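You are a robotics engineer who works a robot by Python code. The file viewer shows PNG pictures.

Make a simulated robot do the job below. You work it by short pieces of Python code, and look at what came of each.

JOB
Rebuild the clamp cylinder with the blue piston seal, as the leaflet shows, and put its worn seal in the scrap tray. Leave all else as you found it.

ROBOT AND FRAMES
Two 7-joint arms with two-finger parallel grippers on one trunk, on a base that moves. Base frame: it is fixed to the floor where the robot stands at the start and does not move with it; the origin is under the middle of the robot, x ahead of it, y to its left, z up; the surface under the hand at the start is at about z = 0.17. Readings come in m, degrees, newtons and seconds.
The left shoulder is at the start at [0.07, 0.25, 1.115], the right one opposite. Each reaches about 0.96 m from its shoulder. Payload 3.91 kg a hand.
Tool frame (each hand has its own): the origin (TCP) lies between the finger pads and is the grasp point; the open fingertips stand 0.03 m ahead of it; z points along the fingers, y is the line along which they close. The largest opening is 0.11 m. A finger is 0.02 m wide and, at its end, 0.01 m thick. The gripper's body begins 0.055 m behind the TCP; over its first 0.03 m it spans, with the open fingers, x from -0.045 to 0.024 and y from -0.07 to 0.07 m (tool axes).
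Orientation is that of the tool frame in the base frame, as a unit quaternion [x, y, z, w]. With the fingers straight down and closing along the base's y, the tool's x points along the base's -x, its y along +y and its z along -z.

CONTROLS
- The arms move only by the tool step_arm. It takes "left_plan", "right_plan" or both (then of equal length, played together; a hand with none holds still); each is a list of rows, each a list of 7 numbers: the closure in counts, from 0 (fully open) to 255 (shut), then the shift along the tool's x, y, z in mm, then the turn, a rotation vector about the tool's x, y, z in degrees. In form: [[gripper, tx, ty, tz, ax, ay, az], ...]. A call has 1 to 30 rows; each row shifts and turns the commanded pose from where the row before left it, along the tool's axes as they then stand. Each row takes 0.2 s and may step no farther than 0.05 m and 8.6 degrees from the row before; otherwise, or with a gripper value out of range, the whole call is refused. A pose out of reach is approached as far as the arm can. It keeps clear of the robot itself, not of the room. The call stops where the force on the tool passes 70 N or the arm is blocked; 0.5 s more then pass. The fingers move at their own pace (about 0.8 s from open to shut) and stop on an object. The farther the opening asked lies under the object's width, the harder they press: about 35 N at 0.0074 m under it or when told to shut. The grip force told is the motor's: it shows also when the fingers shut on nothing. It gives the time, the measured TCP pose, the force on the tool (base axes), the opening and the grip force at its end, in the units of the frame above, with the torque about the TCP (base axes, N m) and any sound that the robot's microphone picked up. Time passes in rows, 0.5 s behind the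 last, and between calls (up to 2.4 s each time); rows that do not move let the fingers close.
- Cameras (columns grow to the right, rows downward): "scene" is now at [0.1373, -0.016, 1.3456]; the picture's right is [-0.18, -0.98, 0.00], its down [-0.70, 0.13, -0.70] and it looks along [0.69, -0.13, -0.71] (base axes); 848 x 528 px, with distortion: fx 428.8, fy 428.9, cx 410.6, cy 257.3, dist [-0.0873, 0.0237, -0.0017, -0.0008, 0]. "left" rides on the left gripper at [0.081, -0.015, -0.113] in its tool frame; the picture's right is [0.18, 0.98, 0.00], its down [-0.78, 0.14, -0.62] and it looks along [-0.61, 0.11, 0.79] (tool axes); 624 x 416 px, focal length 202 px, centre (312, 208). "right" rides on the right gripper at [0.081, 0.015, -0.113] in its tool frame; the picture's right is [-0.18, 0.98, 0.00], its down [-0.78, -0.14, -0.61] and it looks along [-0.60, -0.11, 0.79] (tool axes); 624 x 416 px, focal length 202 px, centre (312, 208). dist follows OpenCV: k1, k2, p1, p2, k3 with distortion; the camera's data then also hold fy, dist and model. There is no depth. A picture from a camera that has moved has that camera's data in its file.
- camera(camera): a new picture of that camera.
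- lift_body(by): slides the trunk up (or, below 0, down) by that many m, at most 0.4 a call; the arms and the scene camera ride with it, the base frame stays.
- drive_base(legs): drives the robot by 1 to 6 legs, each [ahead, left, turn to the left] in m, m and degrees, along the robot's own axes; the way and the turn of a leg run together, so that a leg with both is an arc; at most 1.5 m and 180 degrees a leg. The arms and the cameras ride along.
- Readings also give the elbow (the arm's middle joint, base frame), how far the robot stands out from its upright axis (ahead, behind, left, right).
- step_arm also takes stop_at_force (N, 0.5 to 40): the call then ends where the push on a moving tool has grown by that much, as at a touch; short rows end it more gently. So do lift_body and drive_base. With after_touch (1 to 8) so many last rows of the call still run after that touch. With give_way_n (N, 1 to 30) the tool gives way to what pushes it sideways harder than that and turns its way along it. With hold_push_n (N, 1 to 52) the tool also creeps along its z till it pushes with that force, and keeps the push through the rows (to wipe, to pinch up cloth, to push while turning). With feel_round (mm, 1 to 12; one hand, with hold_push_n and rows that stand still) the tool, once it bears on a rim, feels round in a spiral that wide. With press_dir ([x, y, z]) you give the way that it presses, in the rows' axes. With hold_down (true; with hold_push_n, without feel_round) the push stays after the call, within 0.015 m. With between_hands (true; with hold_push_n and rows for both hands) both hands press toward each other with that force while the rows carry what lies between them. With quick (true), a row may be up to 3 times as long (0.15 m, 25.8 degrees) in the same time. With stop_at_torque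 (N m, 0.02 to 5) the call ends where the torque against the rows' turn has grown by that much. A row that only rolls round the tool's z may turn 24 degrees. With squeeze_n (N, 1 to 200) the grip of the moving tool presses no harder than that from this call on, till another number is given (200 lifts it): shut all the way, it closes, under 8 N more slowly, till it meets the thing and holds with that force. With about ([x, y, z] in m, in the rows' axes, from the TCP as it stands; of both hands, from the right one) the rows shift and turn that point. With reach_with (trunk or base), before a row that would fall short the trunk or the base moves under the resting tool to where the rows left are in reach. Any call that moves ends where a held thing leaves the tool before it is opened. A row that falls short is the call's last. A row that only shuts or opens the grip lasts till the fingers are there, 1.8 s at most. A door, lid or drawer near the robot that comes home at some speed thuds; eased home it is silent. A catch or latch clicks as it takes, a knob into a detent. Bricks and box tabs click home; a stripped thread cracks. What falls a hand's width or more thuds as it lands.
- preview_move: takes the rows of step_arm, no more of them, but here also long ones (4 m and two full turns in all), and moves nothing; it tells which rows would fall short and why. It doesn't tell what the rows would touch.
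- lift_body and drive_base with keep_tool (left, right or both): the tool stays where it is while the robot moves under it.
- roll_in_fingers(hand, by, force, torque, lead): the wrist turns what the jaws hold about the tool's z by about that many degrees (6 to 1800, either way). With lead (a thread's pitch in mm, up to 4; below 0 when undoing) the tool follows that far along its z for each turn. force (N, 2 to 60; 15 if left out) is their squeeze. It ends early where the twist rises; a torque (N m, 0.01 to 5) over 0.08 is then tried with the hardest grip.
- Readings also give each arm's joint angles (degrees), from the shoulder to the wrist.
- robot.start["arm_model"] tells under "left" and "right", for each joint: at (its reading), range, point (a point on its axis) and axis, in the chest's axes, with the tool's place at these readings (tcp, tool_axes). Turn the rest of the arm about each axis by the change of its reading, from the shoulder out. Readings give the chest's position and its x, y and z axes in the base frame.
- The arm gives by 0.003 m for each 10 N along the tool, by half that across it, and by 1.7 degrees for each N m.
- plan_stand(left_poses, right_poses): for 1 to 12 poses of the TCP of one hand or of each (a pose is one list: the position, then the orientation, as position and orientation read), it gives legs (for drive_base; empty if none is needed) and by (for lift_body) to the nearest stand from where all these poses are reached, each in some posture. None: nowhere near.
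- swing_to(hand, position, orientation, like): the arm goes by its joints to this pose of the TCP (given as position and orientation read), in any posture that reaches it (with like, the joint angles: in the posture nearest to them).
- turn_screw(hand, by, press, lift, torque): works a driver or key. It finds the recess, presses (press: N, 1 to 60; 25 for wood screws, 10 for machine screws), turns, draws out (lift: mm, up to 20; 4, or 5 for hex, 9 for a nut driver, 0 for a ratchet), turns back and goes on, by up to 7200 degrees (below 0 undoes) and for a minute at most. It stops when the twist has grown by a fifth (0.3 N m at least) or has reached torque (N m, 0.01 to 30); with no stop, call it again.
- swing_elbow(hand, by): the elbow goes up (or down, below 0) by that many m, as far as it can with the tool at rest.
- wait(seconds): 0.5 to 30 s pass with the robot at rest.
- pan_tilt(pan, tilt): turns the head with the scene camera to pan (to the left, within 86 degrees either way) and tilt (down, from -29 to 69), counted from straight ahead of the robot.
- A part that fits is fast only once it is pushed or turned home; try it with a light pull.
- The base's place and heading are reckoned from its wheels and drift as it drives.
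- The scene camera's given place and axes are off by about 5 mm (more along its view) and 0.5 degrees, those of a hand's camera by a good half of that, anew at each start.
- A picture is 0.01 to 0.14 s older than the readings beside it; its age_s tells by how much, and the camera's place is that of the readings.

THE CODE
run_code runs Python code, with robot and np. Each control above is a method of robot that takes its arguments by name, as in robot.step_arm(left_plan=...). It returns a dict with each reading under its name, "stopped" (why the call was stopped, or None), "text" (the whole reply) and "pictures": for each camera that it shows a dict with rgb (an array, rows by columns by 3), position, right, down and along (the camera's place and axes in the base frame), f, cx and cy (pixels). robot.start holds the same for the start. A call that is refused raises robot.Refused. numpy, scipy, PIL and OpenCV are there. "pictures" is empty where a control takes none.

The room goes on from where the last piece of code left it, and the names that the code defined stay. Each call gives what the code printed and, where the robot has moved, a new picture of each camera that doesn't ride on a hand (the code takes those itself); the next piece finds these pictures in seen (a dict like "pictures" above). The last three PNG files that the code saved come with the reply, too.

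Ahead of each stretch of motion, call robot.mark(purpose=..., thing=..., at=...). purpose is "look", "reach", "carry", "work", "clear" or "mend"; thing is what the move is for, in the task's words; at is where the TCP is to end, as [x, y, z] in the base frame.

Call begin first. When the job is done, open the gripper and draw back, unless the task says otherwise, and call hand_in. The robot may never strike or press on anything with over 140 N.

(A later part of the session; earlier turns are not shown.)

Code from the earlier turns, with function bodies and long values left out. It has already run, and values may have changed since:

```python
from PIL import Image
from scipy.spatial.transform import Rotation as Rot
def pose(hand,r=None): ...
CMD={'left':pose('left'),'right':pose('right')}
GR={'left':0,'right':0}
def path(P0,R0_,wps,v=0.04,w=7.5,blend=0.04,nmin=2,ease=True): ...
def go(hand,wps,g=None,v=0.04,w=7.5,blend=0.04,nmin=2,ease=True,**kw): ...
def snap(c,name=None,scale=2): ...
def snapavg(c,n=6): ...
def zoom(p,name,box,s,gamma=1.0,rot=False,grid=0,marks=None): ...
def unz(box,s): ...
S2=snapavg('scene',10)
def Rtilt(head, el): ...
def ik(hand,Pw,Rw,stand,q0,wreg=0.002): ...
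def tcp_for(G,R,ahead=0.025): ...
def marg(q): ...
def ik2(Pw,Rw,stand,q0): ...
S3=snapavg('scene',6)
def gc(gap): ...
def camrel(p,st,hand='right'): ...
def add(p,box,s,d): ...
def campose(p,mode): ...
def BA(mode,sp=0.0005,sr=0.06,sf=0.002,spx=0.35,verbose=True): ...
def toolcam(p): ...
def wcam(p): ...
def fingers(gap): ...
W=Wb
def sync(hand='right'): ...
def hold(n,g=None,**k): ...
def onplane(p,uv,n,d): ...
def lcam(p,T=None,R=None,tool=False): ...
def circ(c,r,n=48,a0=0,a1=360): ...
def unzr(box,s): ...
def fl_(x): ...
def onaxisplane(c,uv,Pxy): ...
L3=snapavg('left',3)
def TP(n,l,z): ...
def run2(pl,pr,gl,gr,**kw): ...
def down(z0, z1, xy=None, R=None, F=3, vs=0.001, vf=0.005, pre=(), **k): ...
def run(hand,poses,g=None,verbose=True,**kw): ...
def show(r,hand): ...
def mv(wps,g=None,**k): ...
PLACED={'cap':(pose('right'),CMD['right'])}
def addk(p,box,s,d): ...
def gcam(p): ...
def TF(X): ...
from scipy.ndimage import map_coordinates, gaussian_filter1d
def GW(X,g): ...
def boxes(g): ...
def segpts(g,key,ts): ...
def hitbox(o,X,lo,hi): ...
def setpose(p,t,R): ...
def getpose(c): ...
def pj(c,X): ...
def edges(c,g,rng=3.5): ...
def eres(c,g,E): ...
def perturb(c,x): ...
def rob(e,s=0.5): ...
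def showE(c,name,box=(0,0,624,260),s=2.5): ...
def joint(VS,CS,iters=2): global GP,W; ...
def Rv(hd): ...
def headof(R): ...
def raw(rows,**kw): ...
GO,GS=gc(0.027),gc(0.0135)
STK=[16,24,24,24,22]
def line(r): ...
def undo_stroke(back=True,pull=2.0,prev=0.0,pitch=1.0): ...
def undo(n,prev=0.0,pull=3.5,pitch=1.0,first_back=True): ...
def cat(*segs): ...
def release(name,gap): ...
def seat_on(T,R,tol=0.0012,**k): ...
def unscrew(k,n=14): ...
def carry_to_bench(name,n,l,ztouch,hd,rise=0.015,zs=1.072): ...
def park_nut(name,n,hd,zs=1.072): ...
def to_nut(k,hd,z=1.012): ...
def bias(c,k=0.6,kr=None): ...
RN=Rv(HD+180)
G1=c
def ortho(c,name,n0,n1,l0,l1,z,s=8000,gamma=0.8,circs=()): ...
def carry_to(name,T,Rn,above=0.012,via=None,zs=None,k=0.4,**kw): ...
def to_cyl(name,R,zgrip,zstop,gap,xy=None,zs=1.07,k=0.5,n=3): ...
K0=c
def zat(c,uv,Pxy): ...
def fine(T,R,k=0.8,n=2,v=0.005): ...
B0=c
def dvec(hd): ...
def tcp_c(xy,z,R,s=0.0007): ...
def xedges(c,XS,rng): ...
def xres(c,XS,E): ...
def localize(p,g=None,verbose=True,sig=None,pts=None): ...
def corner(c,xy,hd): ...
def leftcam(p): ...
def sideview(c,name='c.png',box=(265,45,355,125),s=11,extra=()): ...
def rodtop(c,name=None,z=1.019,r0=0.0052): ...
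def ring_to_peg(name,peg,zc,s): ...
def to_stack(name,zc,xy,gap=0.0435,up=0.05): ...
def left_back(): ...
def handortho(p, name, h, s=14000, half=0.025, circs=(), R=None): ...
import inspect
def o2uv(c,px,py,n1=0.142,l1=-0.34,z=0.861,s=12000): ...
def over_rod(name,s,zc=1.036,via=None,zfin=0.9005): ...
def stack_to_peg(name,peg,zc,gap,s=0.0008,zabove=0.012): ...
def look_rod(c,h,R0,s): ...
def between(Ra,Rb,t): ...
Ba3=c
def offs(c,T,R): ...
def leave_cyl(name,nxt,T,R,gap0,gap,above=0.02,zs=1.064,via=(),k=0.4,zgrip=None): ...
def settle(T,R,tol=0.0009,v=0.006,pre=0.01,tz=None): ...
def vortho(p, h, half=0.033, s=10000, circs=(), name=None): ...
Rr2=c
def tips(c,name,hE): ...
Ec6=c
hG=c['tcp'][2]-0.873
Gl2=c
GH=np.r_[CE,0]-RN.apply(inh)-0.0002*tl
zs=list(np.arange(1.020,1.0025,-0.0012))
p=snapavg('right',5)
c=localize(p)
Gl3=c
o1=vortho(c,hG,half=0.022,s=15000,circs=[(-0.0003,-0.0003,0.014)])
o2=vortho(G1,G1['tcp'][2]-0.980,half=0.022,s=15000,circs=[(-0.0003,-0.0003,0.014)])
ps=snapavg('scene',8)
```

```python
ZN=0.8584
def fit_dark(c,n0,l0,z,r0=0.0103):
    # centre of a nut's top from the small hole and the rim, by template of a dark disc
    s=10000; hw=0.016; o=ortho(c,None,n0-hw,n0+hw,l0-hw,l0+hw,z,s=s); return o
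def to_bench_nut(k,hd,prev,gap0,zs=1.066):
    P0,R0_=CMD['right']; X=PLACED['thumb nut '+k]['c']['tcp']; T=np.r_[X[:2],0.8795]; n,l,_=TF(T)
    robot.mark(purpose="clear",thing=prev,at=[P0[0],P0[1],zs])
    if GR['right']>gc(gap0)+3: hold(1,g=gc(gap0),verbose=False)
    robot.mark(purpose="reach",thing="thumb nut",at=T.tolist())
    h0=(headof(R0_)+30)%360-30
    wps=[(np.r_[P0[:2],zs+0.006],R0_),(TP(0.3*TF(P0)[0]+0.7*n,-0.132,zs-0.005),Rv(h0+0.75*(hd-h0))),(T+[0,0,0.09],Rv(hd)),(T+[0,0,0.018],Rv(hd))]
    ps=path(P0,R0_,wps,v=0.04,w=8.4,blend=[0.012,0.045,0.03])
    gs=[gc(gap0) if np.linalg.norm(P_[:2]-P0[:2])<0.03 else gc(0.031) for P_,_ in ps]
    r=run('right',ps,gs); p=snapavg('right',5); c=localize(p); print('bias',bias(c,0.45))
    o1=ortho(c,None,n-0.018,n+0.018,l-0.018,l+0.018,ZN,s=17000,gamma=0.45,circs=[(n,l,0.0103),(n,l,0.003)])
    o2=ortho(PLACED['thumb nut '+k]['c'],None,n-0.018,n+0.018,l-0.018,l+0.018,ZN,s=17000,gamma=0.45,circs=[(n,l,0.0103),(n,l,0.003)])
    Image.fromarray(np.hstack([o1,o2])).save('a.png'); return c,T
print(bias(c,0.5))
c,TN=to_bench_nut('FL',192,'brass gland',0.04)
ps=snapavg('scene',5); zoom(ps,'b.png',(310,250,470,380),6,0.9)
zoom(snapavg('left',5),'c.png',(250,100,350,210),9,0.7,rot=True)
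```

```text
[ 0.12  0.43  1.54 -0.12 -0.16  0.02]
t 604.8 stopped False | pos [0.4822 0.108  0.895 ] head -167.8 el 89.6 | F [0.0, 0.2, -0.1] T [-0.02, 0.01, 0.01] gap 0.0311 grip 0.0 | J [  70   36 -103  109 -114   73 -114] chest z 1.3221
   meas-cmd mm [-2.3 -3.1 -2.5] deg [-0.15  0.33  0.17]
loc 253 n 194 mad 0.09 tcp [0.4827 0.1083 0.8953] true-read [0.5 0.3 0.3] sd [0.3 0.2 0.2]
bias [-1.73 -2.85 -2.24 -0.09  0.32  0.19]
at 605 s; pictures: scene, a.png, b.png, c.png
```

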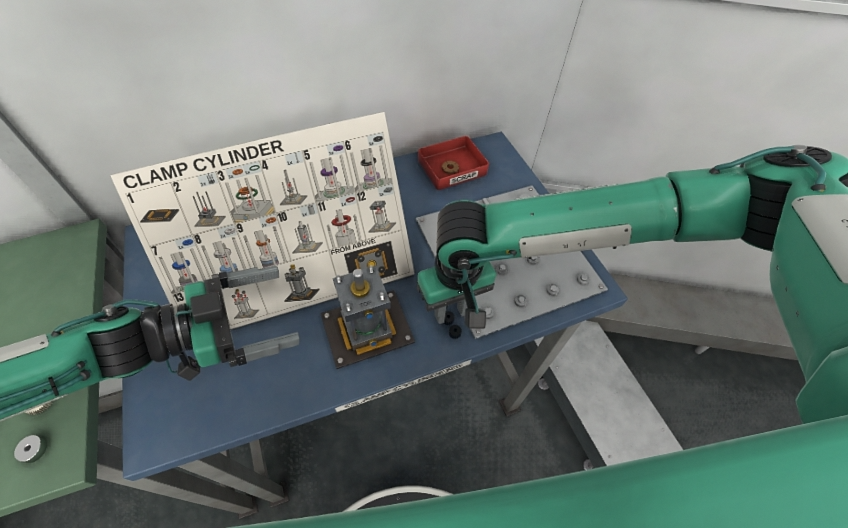

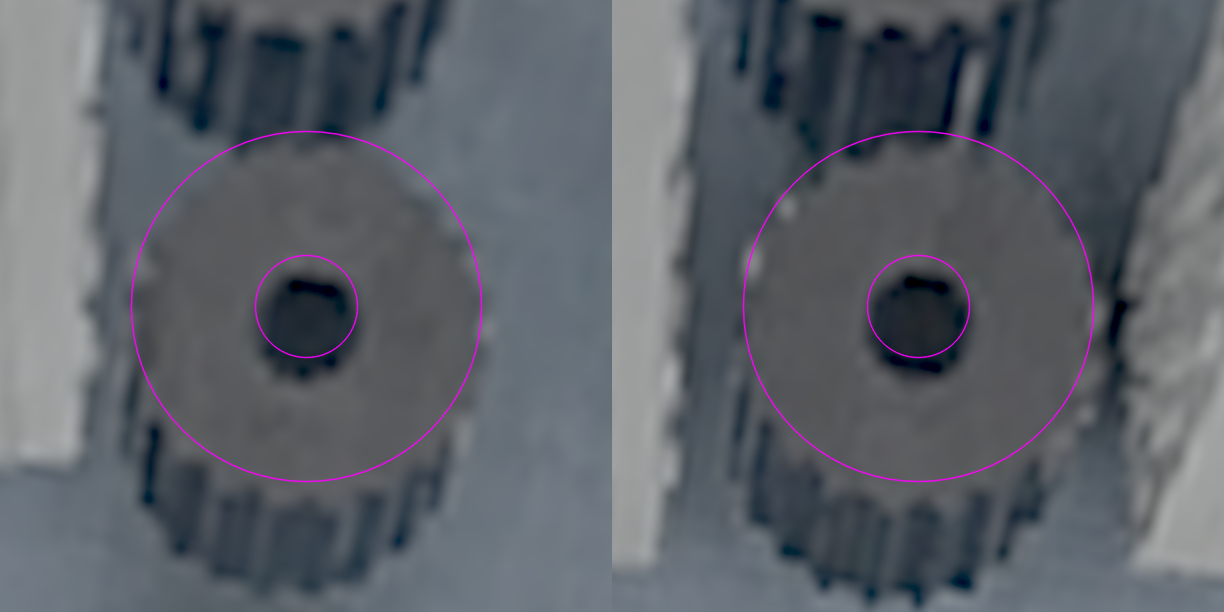

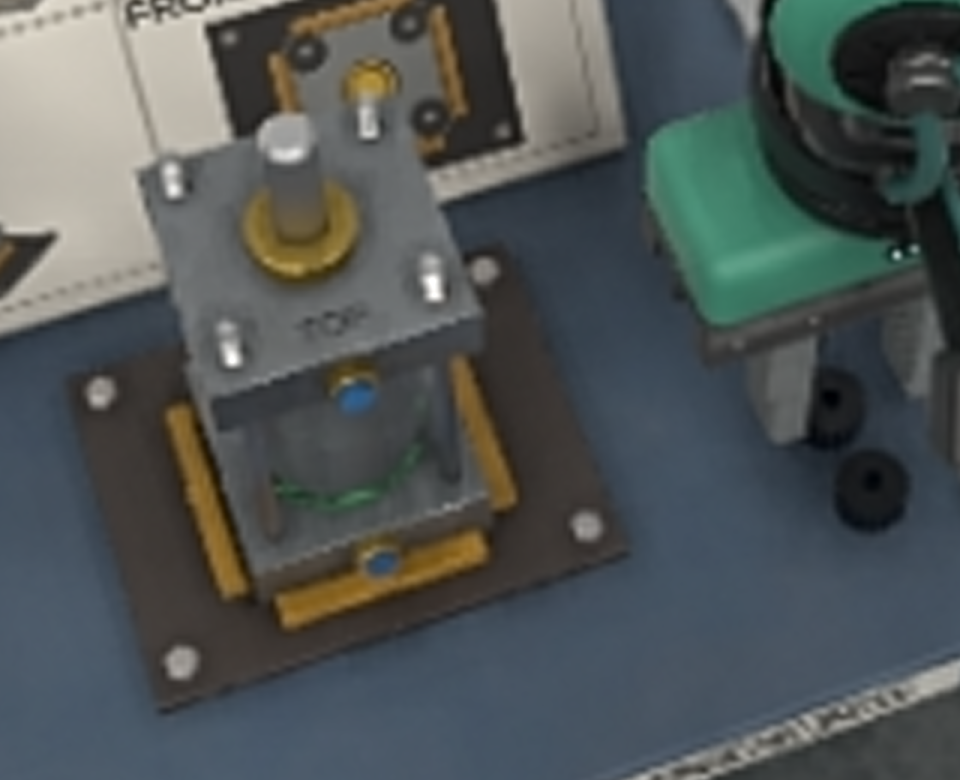

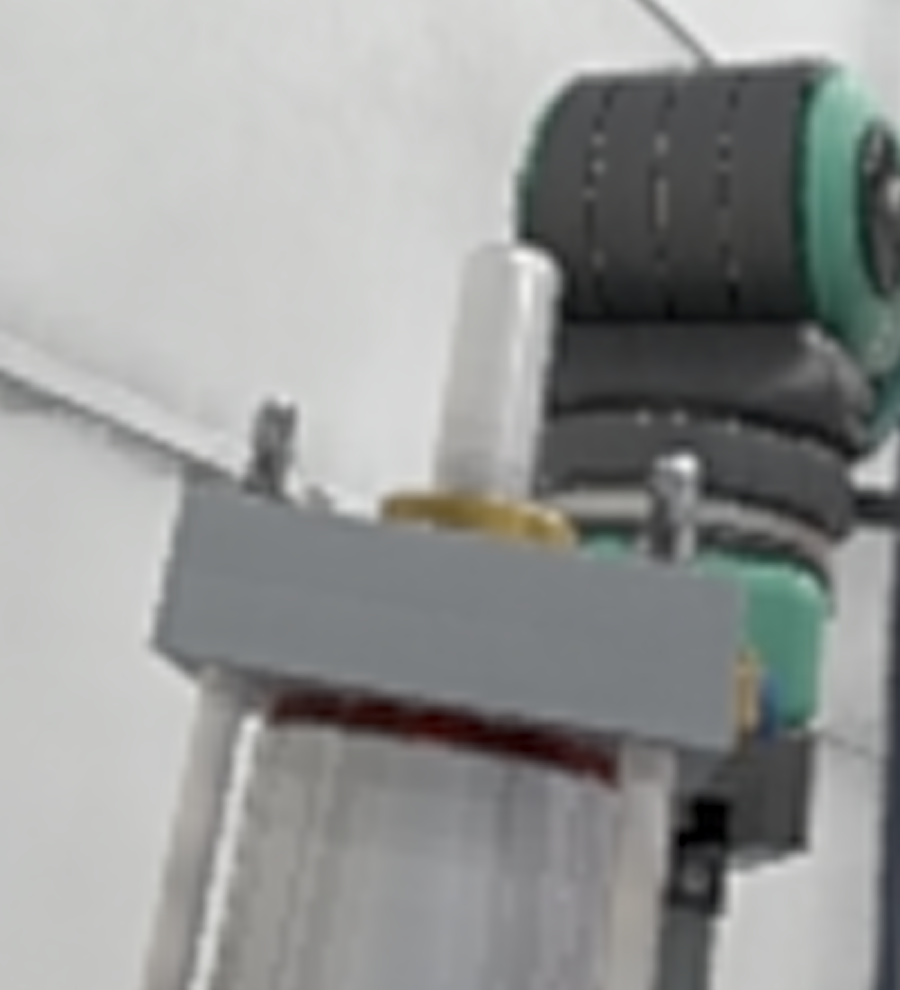

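```python
def hole_in(o,s,half):
    g=o.astype(np.float32).mean(2); H,W_=g.shape; yy,xx=np.mgrid[:H,:W_]; cx=cy=half*s
    for it in range(4):
        rr=np.hypot(xx-cx,yy-cy)/s; top=np.median(g[(rr>0.005)&(rr<0.008)]); lo=np.percentile(g[rr<0.005],10)
        m=(rr<0.0052)&(g<0.5*(top+lo)); cx,cy=xx[m].mean(),yy[m].mean()
    return (half*s-cy)/s,(half*s-cx)/s,2*np.sqrt(m.sum()/np.pi)/s
def nut_at(c,T,z=ZN):
    n,l,_=TF(T); dn,dl,d=hole_in(ortho(c,None,n-0.016,n+0.016,l-0.016,l+0.016,z,s=12000,gamma=0.6),12000,0.016); print('nut at dn,dl,hole mm',np.round(1000*np.array([dn,dl,d]),1)); return TP(n+dn,l+dl,T[2])
def nut_inhand(c,h):
    dx,dy,d=hole_in(vortho(c,h,half=0.016,s=12000),12000,0.016); print('in hand x,y,hole mm',np.round(1000*np.array([dx,-dy,d]),1)); return np.array([dx,-dy,0])
def grip_nut(c,T,hd):
    T=nut_at(c,T); R=Rv(hd)
    r=mv([(T+[0,0,0.009],R),(T,R)],v=0.005,blend=0.004,verbose=False)
    p=snapavg('right',4); c=localize(p,verbose=False); offs(c,T,R); d=R.inv().apply(c['tcp']-T)
    if abs(d[0])>0.0006 or abs(d[1])>0.0013 or abs(d[2])>0.0015:
        bias(c,0.8); r=mv([(T,R)],v=0.003,verbose=False)
        p=snapavg('right',4); c=localize(p,verbose=False); offs(c,T,R)
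    r=hold(1,g=GS,squeeze_n=200); p=snapavg('right',5); c=localize(p,verbose=False); offs(c,T,R)
    h=c['tcp'][2]-ZN; inh=nut_inhand(c,h); vortho(c,h,half=0.018,s=16000,circs=[(inh[0],inh[1],0.0103),(inh[0],inh[1],0.003)],name='a.png'); return c,h,inh
c,hN,inh=grip_nut(c,TN,192); print(hN)
```

```text
nut at dn,dl,hole mm [-1.2 -0.1  6.1]
off n,l,z [ 0.6 -0.2  0.2] z 0.8797 tilt [-0.09  0.32  0.18]
t 607.1 stopped False | pos [0.4837 0.1102 0.8797] head -167.9 el 89.6 | F [-0.5, -0.2, -1.1] T [0.02, -0.03, 0.01] gap 0.0197 grip 27.1 | J [  69   35 -103  107 -115   72 -114] chest z 1.322
   meas-cmd mm [ 0.4 -0.6  0.2] deg [0.07 0.47 0.06]
off n,l,z [0.4 0.  0.3] z 0.8798 tilt [ 0.1   0.44 -0.09]
in hand x,y,hole mm [ 0.3 -0.5  6.2]
0.021362341921321693
at 607 s; pictures: scene, a.png
```

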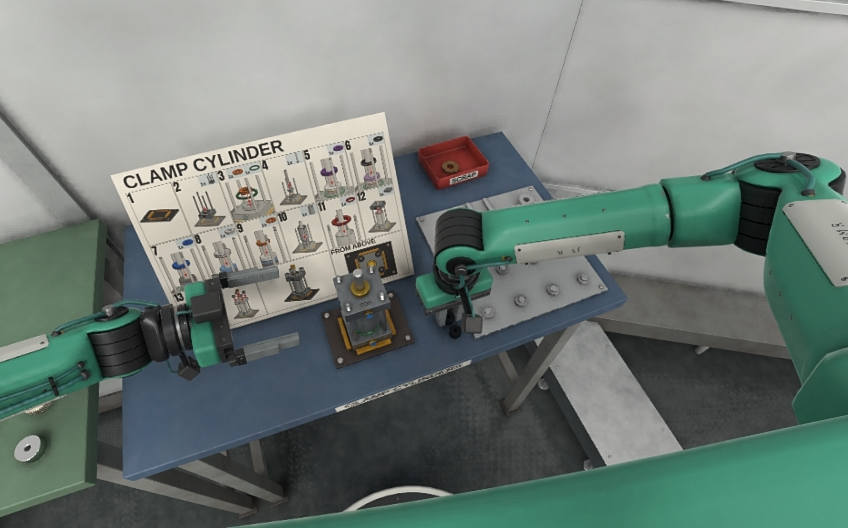

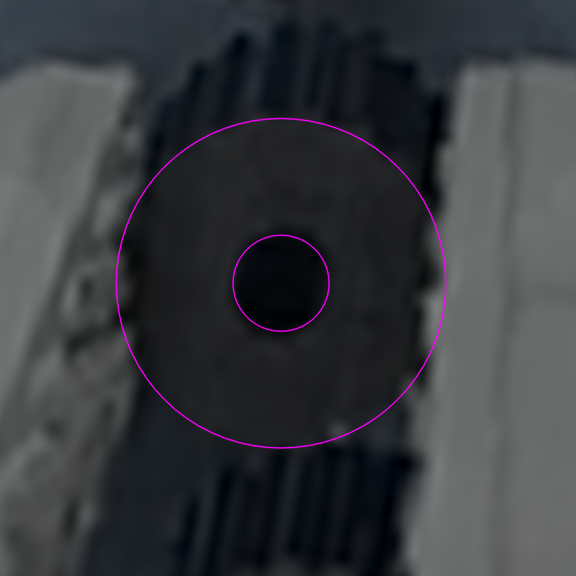

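```python
rows_=[]
for k in ('FL','FR','BL','BR'):
    n,l,_=TF(W['n'+k]); print(k,round(n,4),round(l,4)); row=[]
    for q in (Ba3,B0,Rr2,K0,Gl2,Gl3,Ec6):
        o=ortho(q,None,n-0.006,n+0.006,l-0.006,l+0.006,0.985,s=16000,gamma=0.9,circs=[(n,l,0.0025)]); row.append(o[:190,:190])
    rows_.append(np.hstack(row))
Image.fromarray(np.vstack(rows_)).save('a.png')
```

```text
FL -0.0251 0.0255
FR -0.0252 -0.0263
BL 0.0264 0.0256
BR 0.0267 -0.0263
at 607 s; pictures: a.png
```

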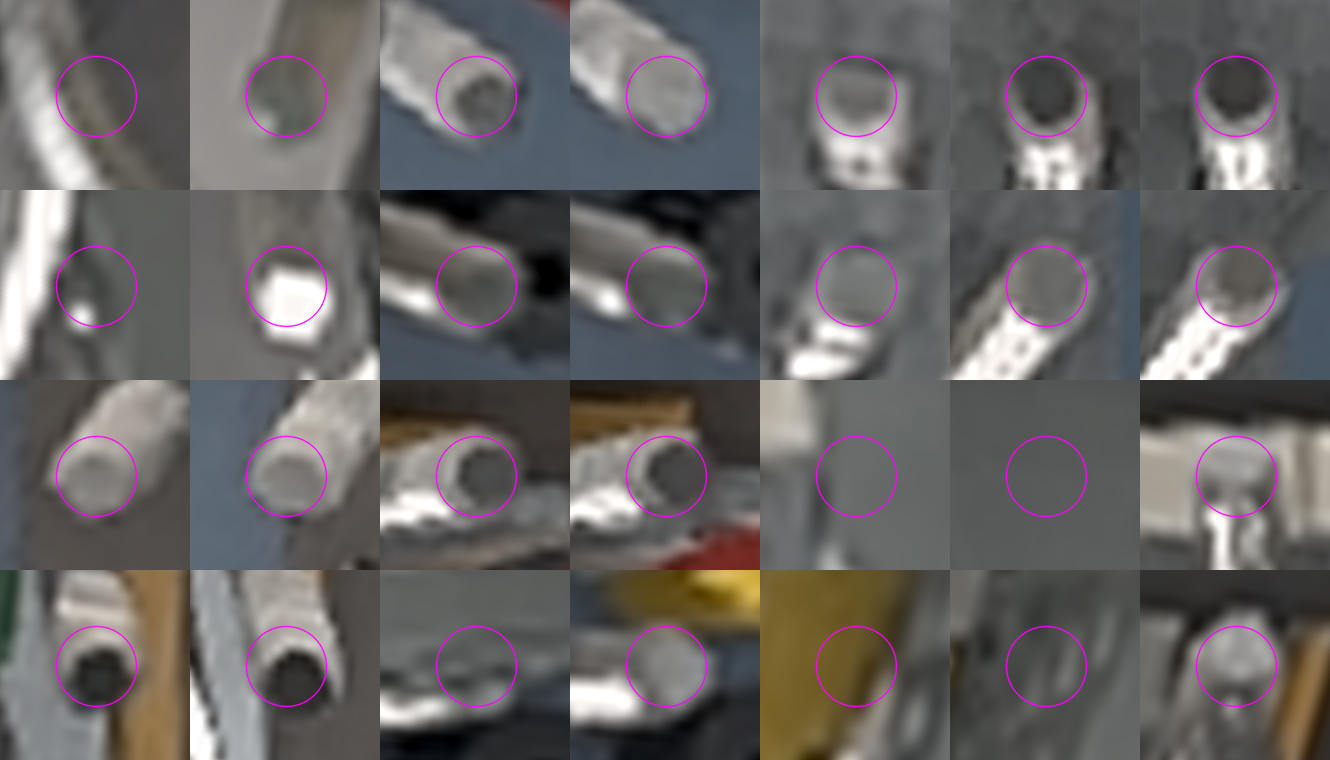

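```python
def nut_over(k,hd,h,inh):
    R=Rv(hd); G=np.r_[W['n'+k][:2],0]-R.apply(inh); zt=0.9857+0.018+h; G[2]=zt+0.003
    robot.mark(purpose="carry",thing="thumb nut",at=[G[0],G[1],0.977+0.018+h])
    P0,R0_=CMD['right']; h0=(headof(R0_)+30)%360-30; n,l,_=TF(G); zs=1.075 if k[1]=='L' else 1.06
    wps=[(P0+[0,0,0.10],R0_),(TP(0.5*(n+TF(P0)[0]),-0.115,zs-0.003),Rv(h0+0.45*(hd-h0))),(np.r_[G[:2],zs],R),(G+[0,0,0.012],R)]
    r=mv(wps,v=0.04,w=8.4,blend=[0.04,0.035,0.012],verbose=False)
    p=snapavg('right',4); c=localize(p,verbose=False); offs(c,G+[0,0,0.012],R); bias(c,0.55)
    r=mv([(G+[0,0,0.004],R),(G,R)],v=0.0035,blend=0.002,verbose=False)
    p=snapavg('right',5); c=localize(p,verbose=False); offs(c,G,R); print(r['right_joint angles']); nut_look(c,k,h,inh); return c,G,R
def nut_look(c,k,h,inh):
    pl=snapavg('left',5); cl=leftcam(pl); Cb=c['tcp']+c['Rt'].apply(inh+[0,0,h+0.018]); u,v=pj(cl,np.r_[W['n'+k][:2],0.988])[0]
    zoom(pl,'c.png',(u-22,v-18,u+22,v+26),18,0.55,rot=True,marks=[pj(cl,e)[0] for e in (circ(Cb,0.006),circ(np.r_[W['n'+k][:2],0.9857],0.002))])
    vortho(c,h,half=0.025,s=14000,circs=[(inh[0],inh[1],0.0103),(inh[0],inh[1],0.003)],name='a.png')
c,GN,RN_=nut_over('FL',201,hN,inh)
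```

```text
off n,l,z [ 2.   1.6 -0.4] z 1.0396 tilt [-0.07  0.23  0.02]
off n,l,z [0.2 0.7 1. ] z 1.0290 tilt [-0.07  0.22  0.04]
[80.5, 14.8, -96.0, 108.2, -101.3, 84.9, -106.8]
left shift [-0.37  0.29]
at 611 s; pictures: scene, c.png, a.png
```

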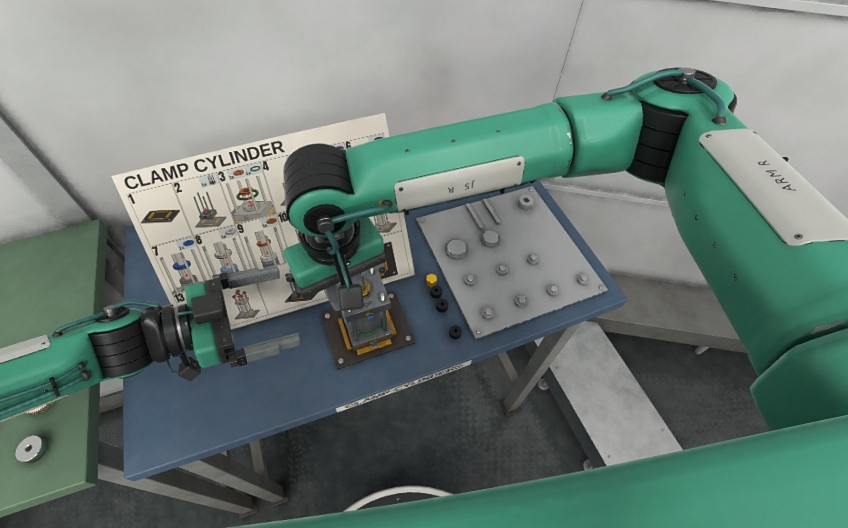

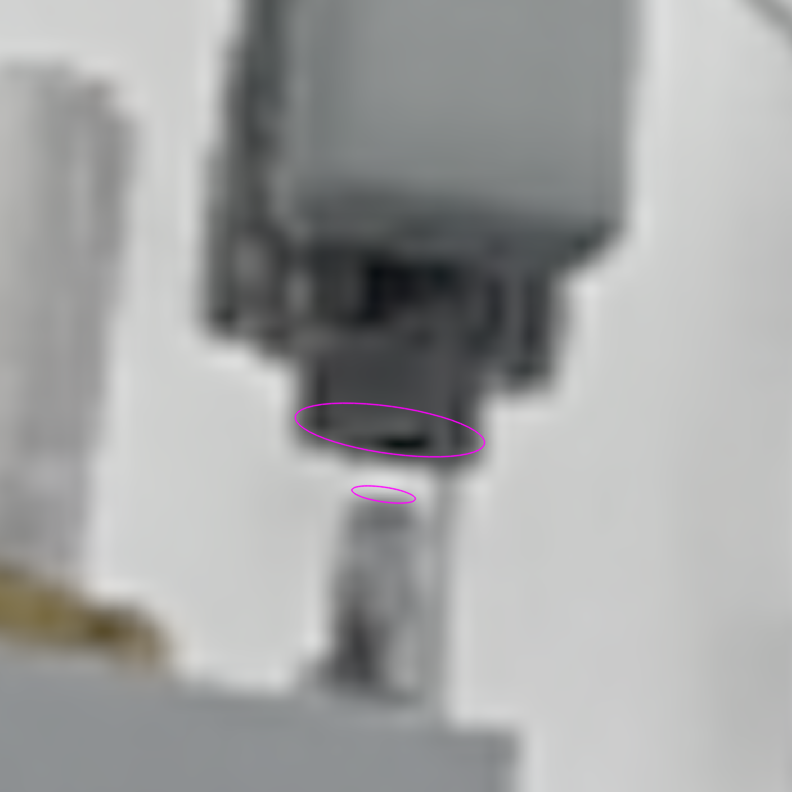

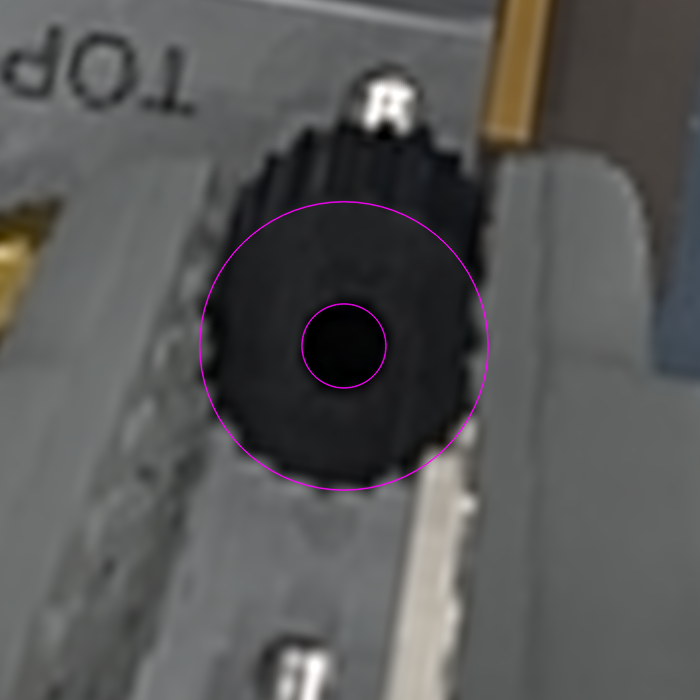

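```python
def nut_down(c,k,G,R,h,inh):
    bias(c,0.8); z0=G[2]; zs=list(np.arange(z0-0.0005,0.973+0.018+h,-0.0011))
    r=run('right',[(np.r_[G[:2],z],R) for z in zs],stop_at_force=3.5)
    p=snapavg('right',5); c=localize(p,verbose=False); offs(c,G,R); print('nut bottom z %.4f'%(c['tcp'][2]-h-0.018)); nut_look(c,k,h,inh); return c
c=nut_down(c,'FL',GN,RN_,hN,inh)
```

```text
t 614.8 stopped True | pos [0.4593 0.2734 1.0151] head -158.9 el 90.4 | F [0.4, -1.4, -0.9] T [-0.03, 0.01, -0.03] gap 0.0197 grip 27.6 | J [  80   15  -97  108 -103   84 -107] chest z 1.3244
   >> stopped in row 14 (right hand): the force on the tool changed by as much as was asked; the commanded pose now lies on the row's line, as far along as the tool got
   meas-cmd mm [ 0.5 -1.4  0. ] deg [ 0.18 -0.32  0.09]
off n,l,z [ -0.4  -0.  -12.6] z 1.0155 tilt [ 0.29 -0.31  0.04]
nut bottom z 0.9761
left shift [-0.24  0.15]
at 615 s; pictures: scene, c.png, a.png
```

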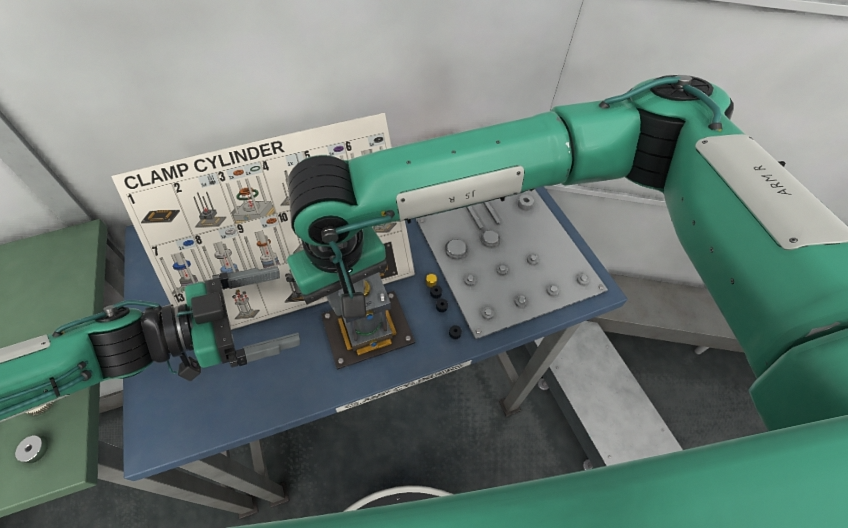

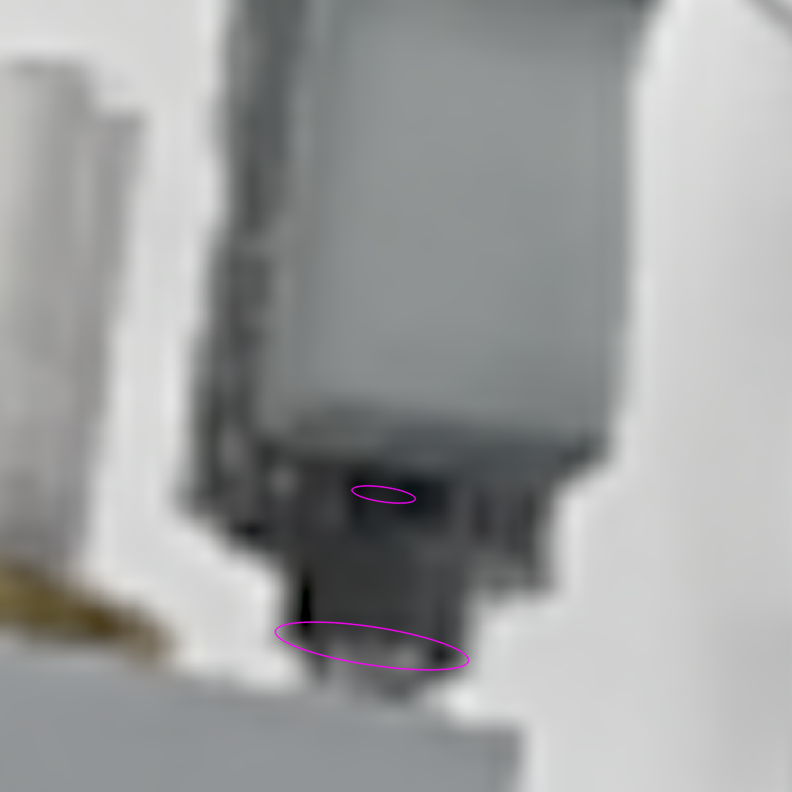

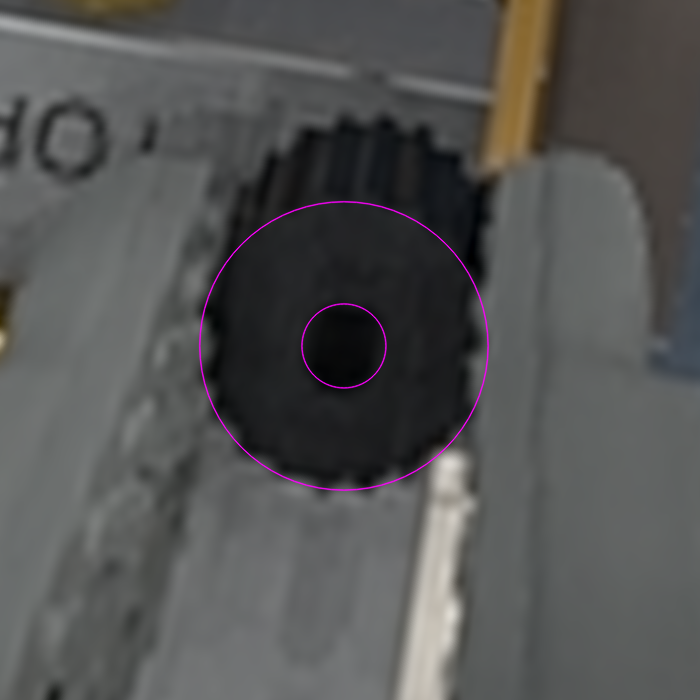

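```python
robot.mark(purpose="work",thing="thumb nut",at=[W['nFL'][0],W['nFL'][1],1.013])
def raw2(rows,**kw):
    P_,R_=CMD['right']; r=raw(rows,**kw)
    if r['stopped']:
        Pm,Rm=pose('right',r); a=(R_.inv()*Rm).as_rotvec()[2]
        CMD['right']=(P_,R_*Rot.from_rotvec([0,0,a]))
    return r
r=raw2([[GS,0,0,1.2,0,0,0]]+[[GS,0,0,0.1,0,0,a] for a in STK],stop_at_torque=0.2); print(line(r))
p=snapavg('right',4); c=localize(p,verbose=False); offs(c,GN,Rv(91)); nut_look(c,'FL',hN,inh)
```

```text
z 1.0154 hd 91 F [-0.6, -1.5, 3.9] Tz 0.02 gap 0.0197  []
off n,l,z [ -0.3  -1.1 -13.1] z 1.0149 tilt [ 0.09 -0.27  0.14]
left shift [-0.09  0.15]
at 616 s; pictures: scene, c.png, a.png
```

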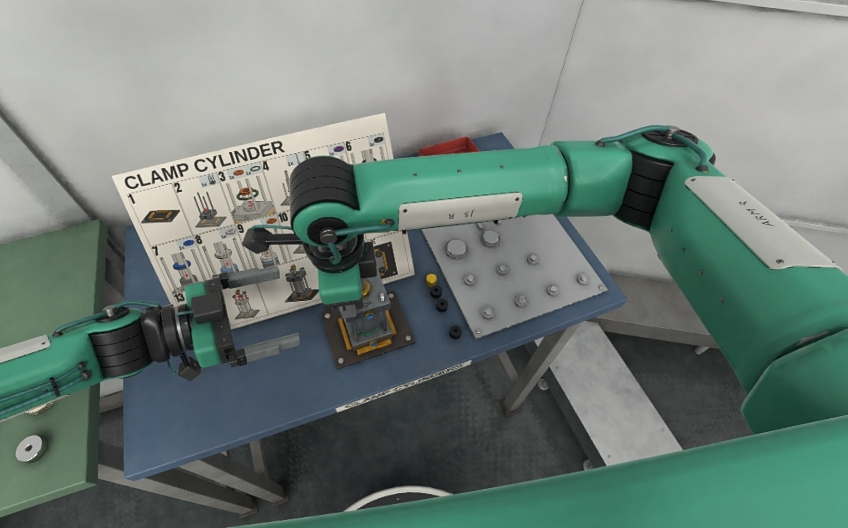

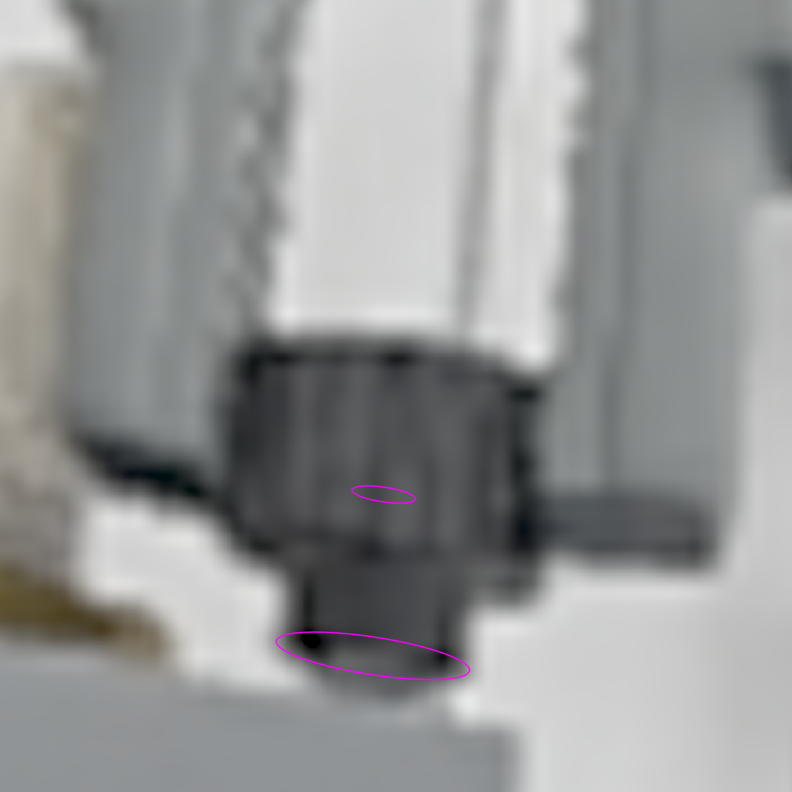

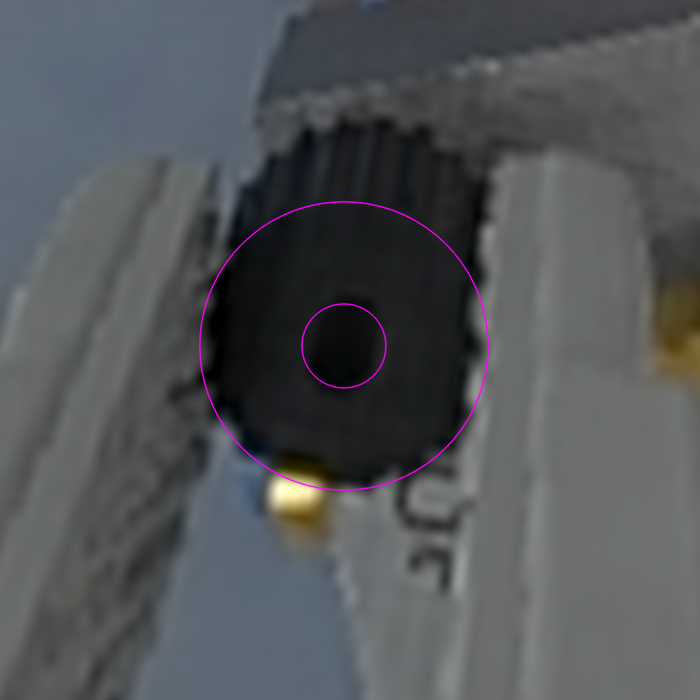

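```python
def stroke_rows(push=0.0,keep=0.0,gs=None):
    gs=GS if gs is None else gs
    return [[GO,0,0,0,0,0,0]]+[[GO,0,0,-(push-keep)/5,0,0,-a] for a in STK]+[[gs,0,0,0,0,0,0]]+[[gs,0,0,push/5,0,0,a] for a in STK]
pa=snapavg('left',5)
r=raw2(stroke_rows(1.0,0.1)+stroke_rows(1.0,0.1),stop_at_torque=0.2); print(line(r))
p=snapavg('right',4); c=localize(p,verbose=False); offs(c,GN,Rv(91))
pb=snapavg('left',5); cl=leftcam(pb); u,v=pj(cl,np.r_[W['nFL'][:2],0.985])[0]; box=(u-16,v-14,u+16,v+16)
def side2(ps,box,s=20): Image.fromarray(np.hstack([zoom(q,'c.png',box,s,0.6,rot=True) for q in ps])).save('c.png')
side2([pa,pb],box); NFL=[pa,pb]
```

```text
z 1.0128 hd 91 F [-1.5, -1.4, 1.6] Tz 0.02 gap 0.0195  []
off n,l,z [  0.1  -1.  -14.7] z 1.0134 tilt [ 0.01 -0.01 -0.25]
left shift [-0.18  0.11]
at 623 s; pictures: scene, c.png
```

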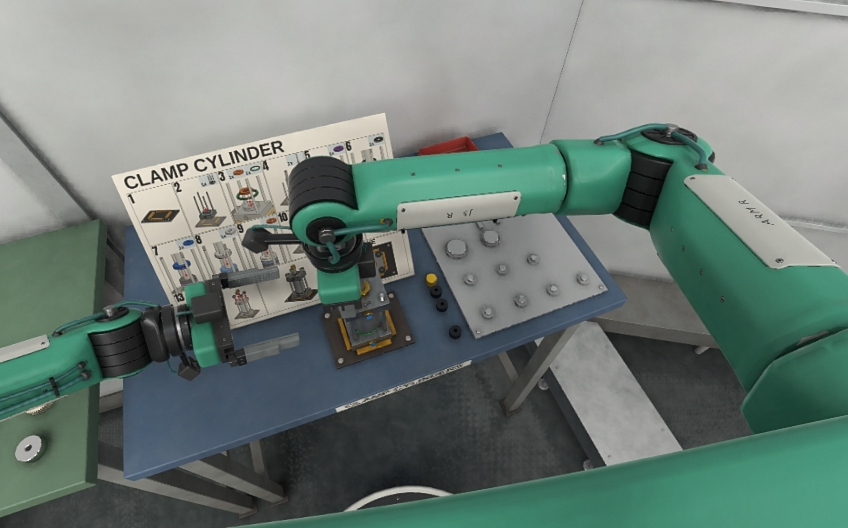

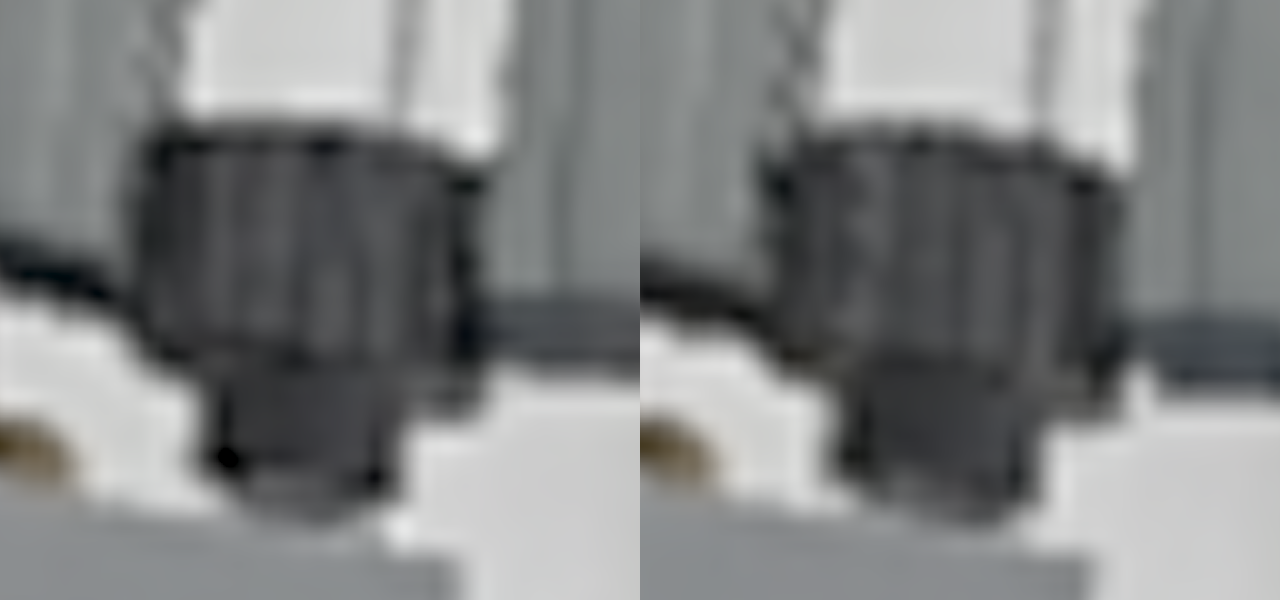

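```python
def nut_top(q,k):
    # height of the top edge of the nut's near side, from the side camera
    cl=leftcam(q) ; X0=np.r_[W['n'+k][:2],0]; d=cl['position'][:2]-X0[:2]; d=np.r_[d/np.linalg.norm(d),0]; sd=np.array([-d[1],d[0],0])
    zs=np.arange(1.002,0.984,-0.0001); out=[]
    for a in np.linspace(-0.005,0.005,11):
        X=X0+d*np.sqrt(0.0103**2-a*a)+sd*a+zs[:,None]*np.array([0,0,1]); uv,_=pj(cl,X)
        g=map_coordinates(q['f32'].mean(2),[uv[:,1],uv[:,0]],order=1); th=0.5*(g[:20].mean()+g[-30:].mean()); i=np.argmax(g<th); out.append(zs[i])
    return np.round(1000*np.median(out),2)
r=raw2(stroke_rows(1.2,0.0)+stroke_rows(1.2,0.0),stop_at_torque=0.2); print(line(r))
p=snapavg('right',4); c=localize(p,verbose=False); offs(c,GN,Rv(91))
NFL.append(snapavg('left',5)); print([nut_top(q,'FL') for q in NFL]); side2([NFL[0],NFL[-1]],box)
```

```text
z 1.0138 hd 90 F [-3.0, 0.8, 4.8] Tz 0.02 gap 0.0191  []
off n,l,z [ -0.2  -1.6 -14. ] z 1.0141 tilt [ 0.19  0.06 -0.52]
left shift [-0.05  0.13]
left shift [-0.18  0.11]
left shift [0.16 0.01]
[np.float64(993.3), np.float64(993.0), np.float64(992.4)]
at 630 s; pictures: scene, c.png
```

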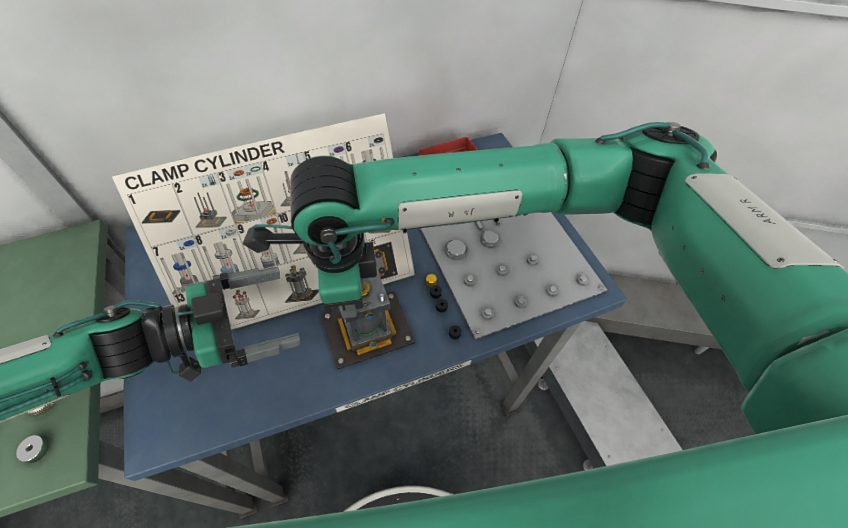

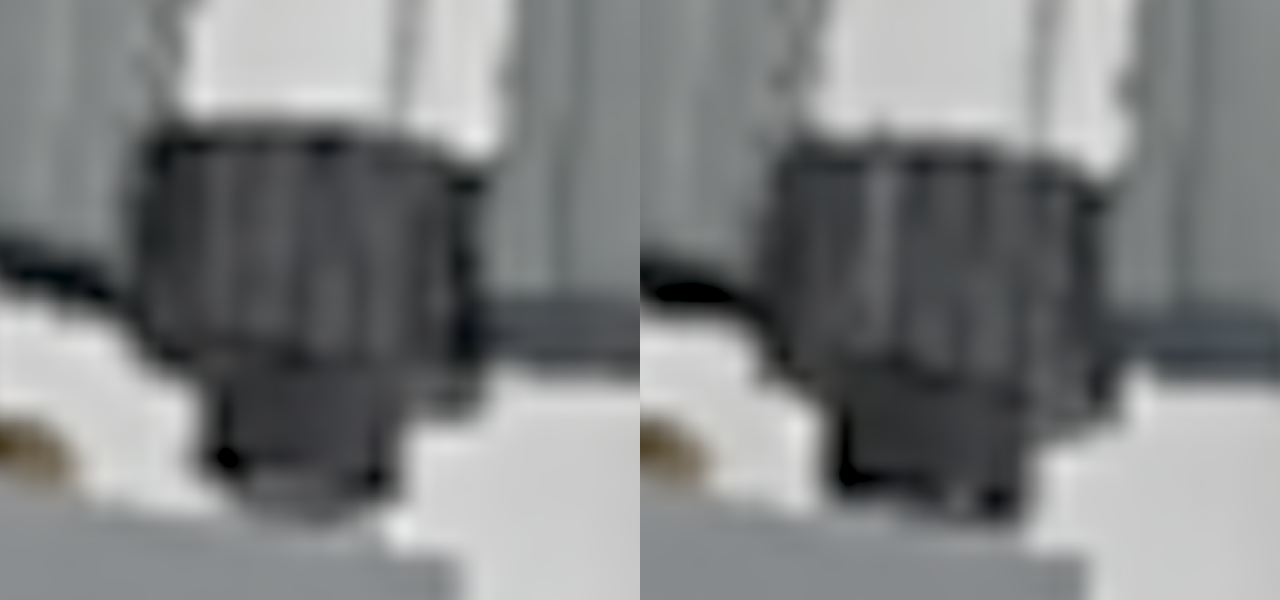

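```python
GL=gc(0.0172)
def run_down(k,n=12,lift=0.0,watch=True):
    done=0
    while done<n:
        rows=stroke_rows(gs=GL)+stroke_rows(gs=GL)
        if done==0 and lift: 
            for x in rows[1:6]: x[3]=-lift/5
        r=raw2(rows,stop_at_torque=0.12); done+=2
        t=''
        if watch and not r['stopped']:
            import io,contextlib
            with contextlib.redirect_stdout(io.StringIO()): t=nut_top(snapavg('left',2),k)
        print(done,line(r),r['right_grip_force'],t)
        if r['stopped'] or np.linalg.norm(r['right_ft_force'])>12: break
    return r
r=run_down('FL',12,lift=0.9)
print(r['text'][-400:])
p=snapavg('right',4); c=localize(p,verbose=False); offs(c,GN,c['Rt'])
NFL.append(snapavg('left',5)); side2([NFL[0],NFL[-1]],box)
```

```text
2 z 1.0140 hd 90 F [-4.5, 0.5, 1.7] Tz 0.01 gap 0.0195  [] 10.7 991.9
4 z 1.0146 hd 91 F [-1.3, 0.5, 1.1] Tz 0.03 gap 0.0196  [] 12.9 991.2
6 z 1.0150 hd 91 F [0.1, 2.2, 1.7] Tz 0.03 gap 0.02  [] 12.2 990.4
8 z 1.0147 hd 90 F [-3.5, 2.2, -0.4] Tz 0.03 gap 0.0201  [] 13.9 989.9
10 z 1.0149 hd 106 F [-0.3, -1.5, 0.8] Tz 0.01 gap 0.0201 stopped in row 24 (right hand): the torque grew by the amount asked; the commanded pose is now the measured one [] 13.6 
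0.0]
trunk travel left (down, up): [-0.762, 0.178]
robot x, y, heading: [0.0087, 0.2388, -0.3]
stands out: [0.531, 0.29, 0.675, 0.393]
chest position: [0.013, 0.2391, 1.3271]
chest axes: [[1.0, -0.0014, -0.0034], [0.0014, 1.0, -0.0011], [0.0034, 0.0011, 1.0]]
head pan, tilt: [-8.0, 55.0]
stopped in row 24 (right hand): the torque grew by the amount asked; the commanded pose is now the measured one
off n,l,z [  0.6  -1.4 -13.1] z 1.0149 tilt [0. 0. 0.]
at 663 s; pictures: scene, c.png
```

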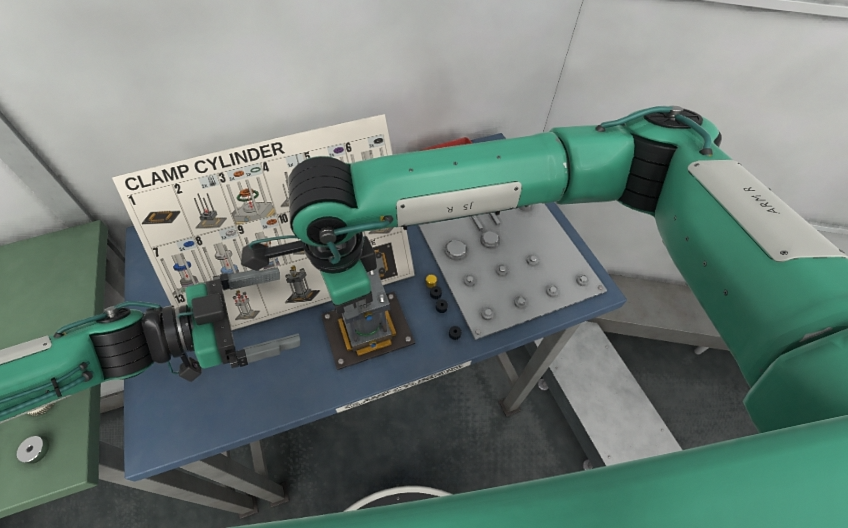

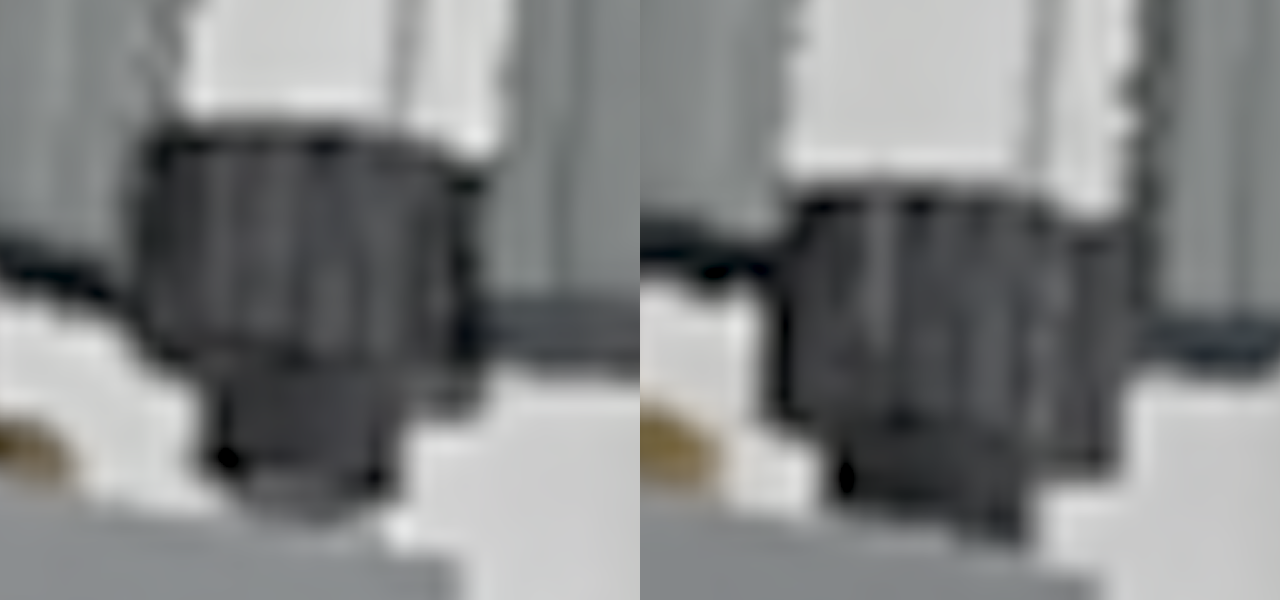

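```python
def snug(k,c,hd0,tq=0.3,step=3,n=16,z=1.0128):
    CMD['right']=(c['tcp'].copy(),c['Rt']); R=Rv(hd0); G=np.r_[W['n'+k][:2],z]-0.5*R.apply([0,-0.00035,0])
    P_,R_=CMD['right']; a=np.degrees((R_.inv()*R).as_rotvec()[2]); m=max(1,int(np.ceil(abs(a)/22))); d=1000*(G-P_)
    rows=[[GO,0,0,0,0,0,0],[GO,*R_.inv().apply(d),0,0,0]]+[[GO,0,0,0,0,0,a/m]]*m+[[GS2,0,0,0,0,0,0]]
    r=raw2(rows,squeeze_n=200); print(line(r),r['right_grip_force']); h0=headof(pose('right',r)[1])%360
    r=raw2([[GS2,0,0,0,0,0,step]]*n,stop_at_torque=tq); print(line(r),'turned %.1f'%(h0-headof(pose('right',r)[1])%360)); return r
GS2=gc(0.011)
pa=snapavg('left',4); ra=snapavg('right',4)
r=snug('FL',c,150)
p=snapavg('right',4); c=localize(p,verbose=False); offs(c,GN,c['Rt'])
NFL.append(snapavg('left',5)); print(nut_top(NFL[-1],'FL')); side2([NFL[-2],NFL[-1]],box)
```

```text
z 1.0141 hd 150 F [-0.6, -0.6, -0.4] Tz 0.01 gap 0.0194  [] 29.4
z 1.0133 hd 102 F [0.4, 2.7, -0.1] Tz 0.03 gap 0.0194  [] turned 48.0
off n,l,z [  0.1   1.  -15.3] z 1.0128 tilt [0. 0. 0.]
left shift [-0.77  0.25]
989.3
at 669 s; pictures: scene, c.png
```

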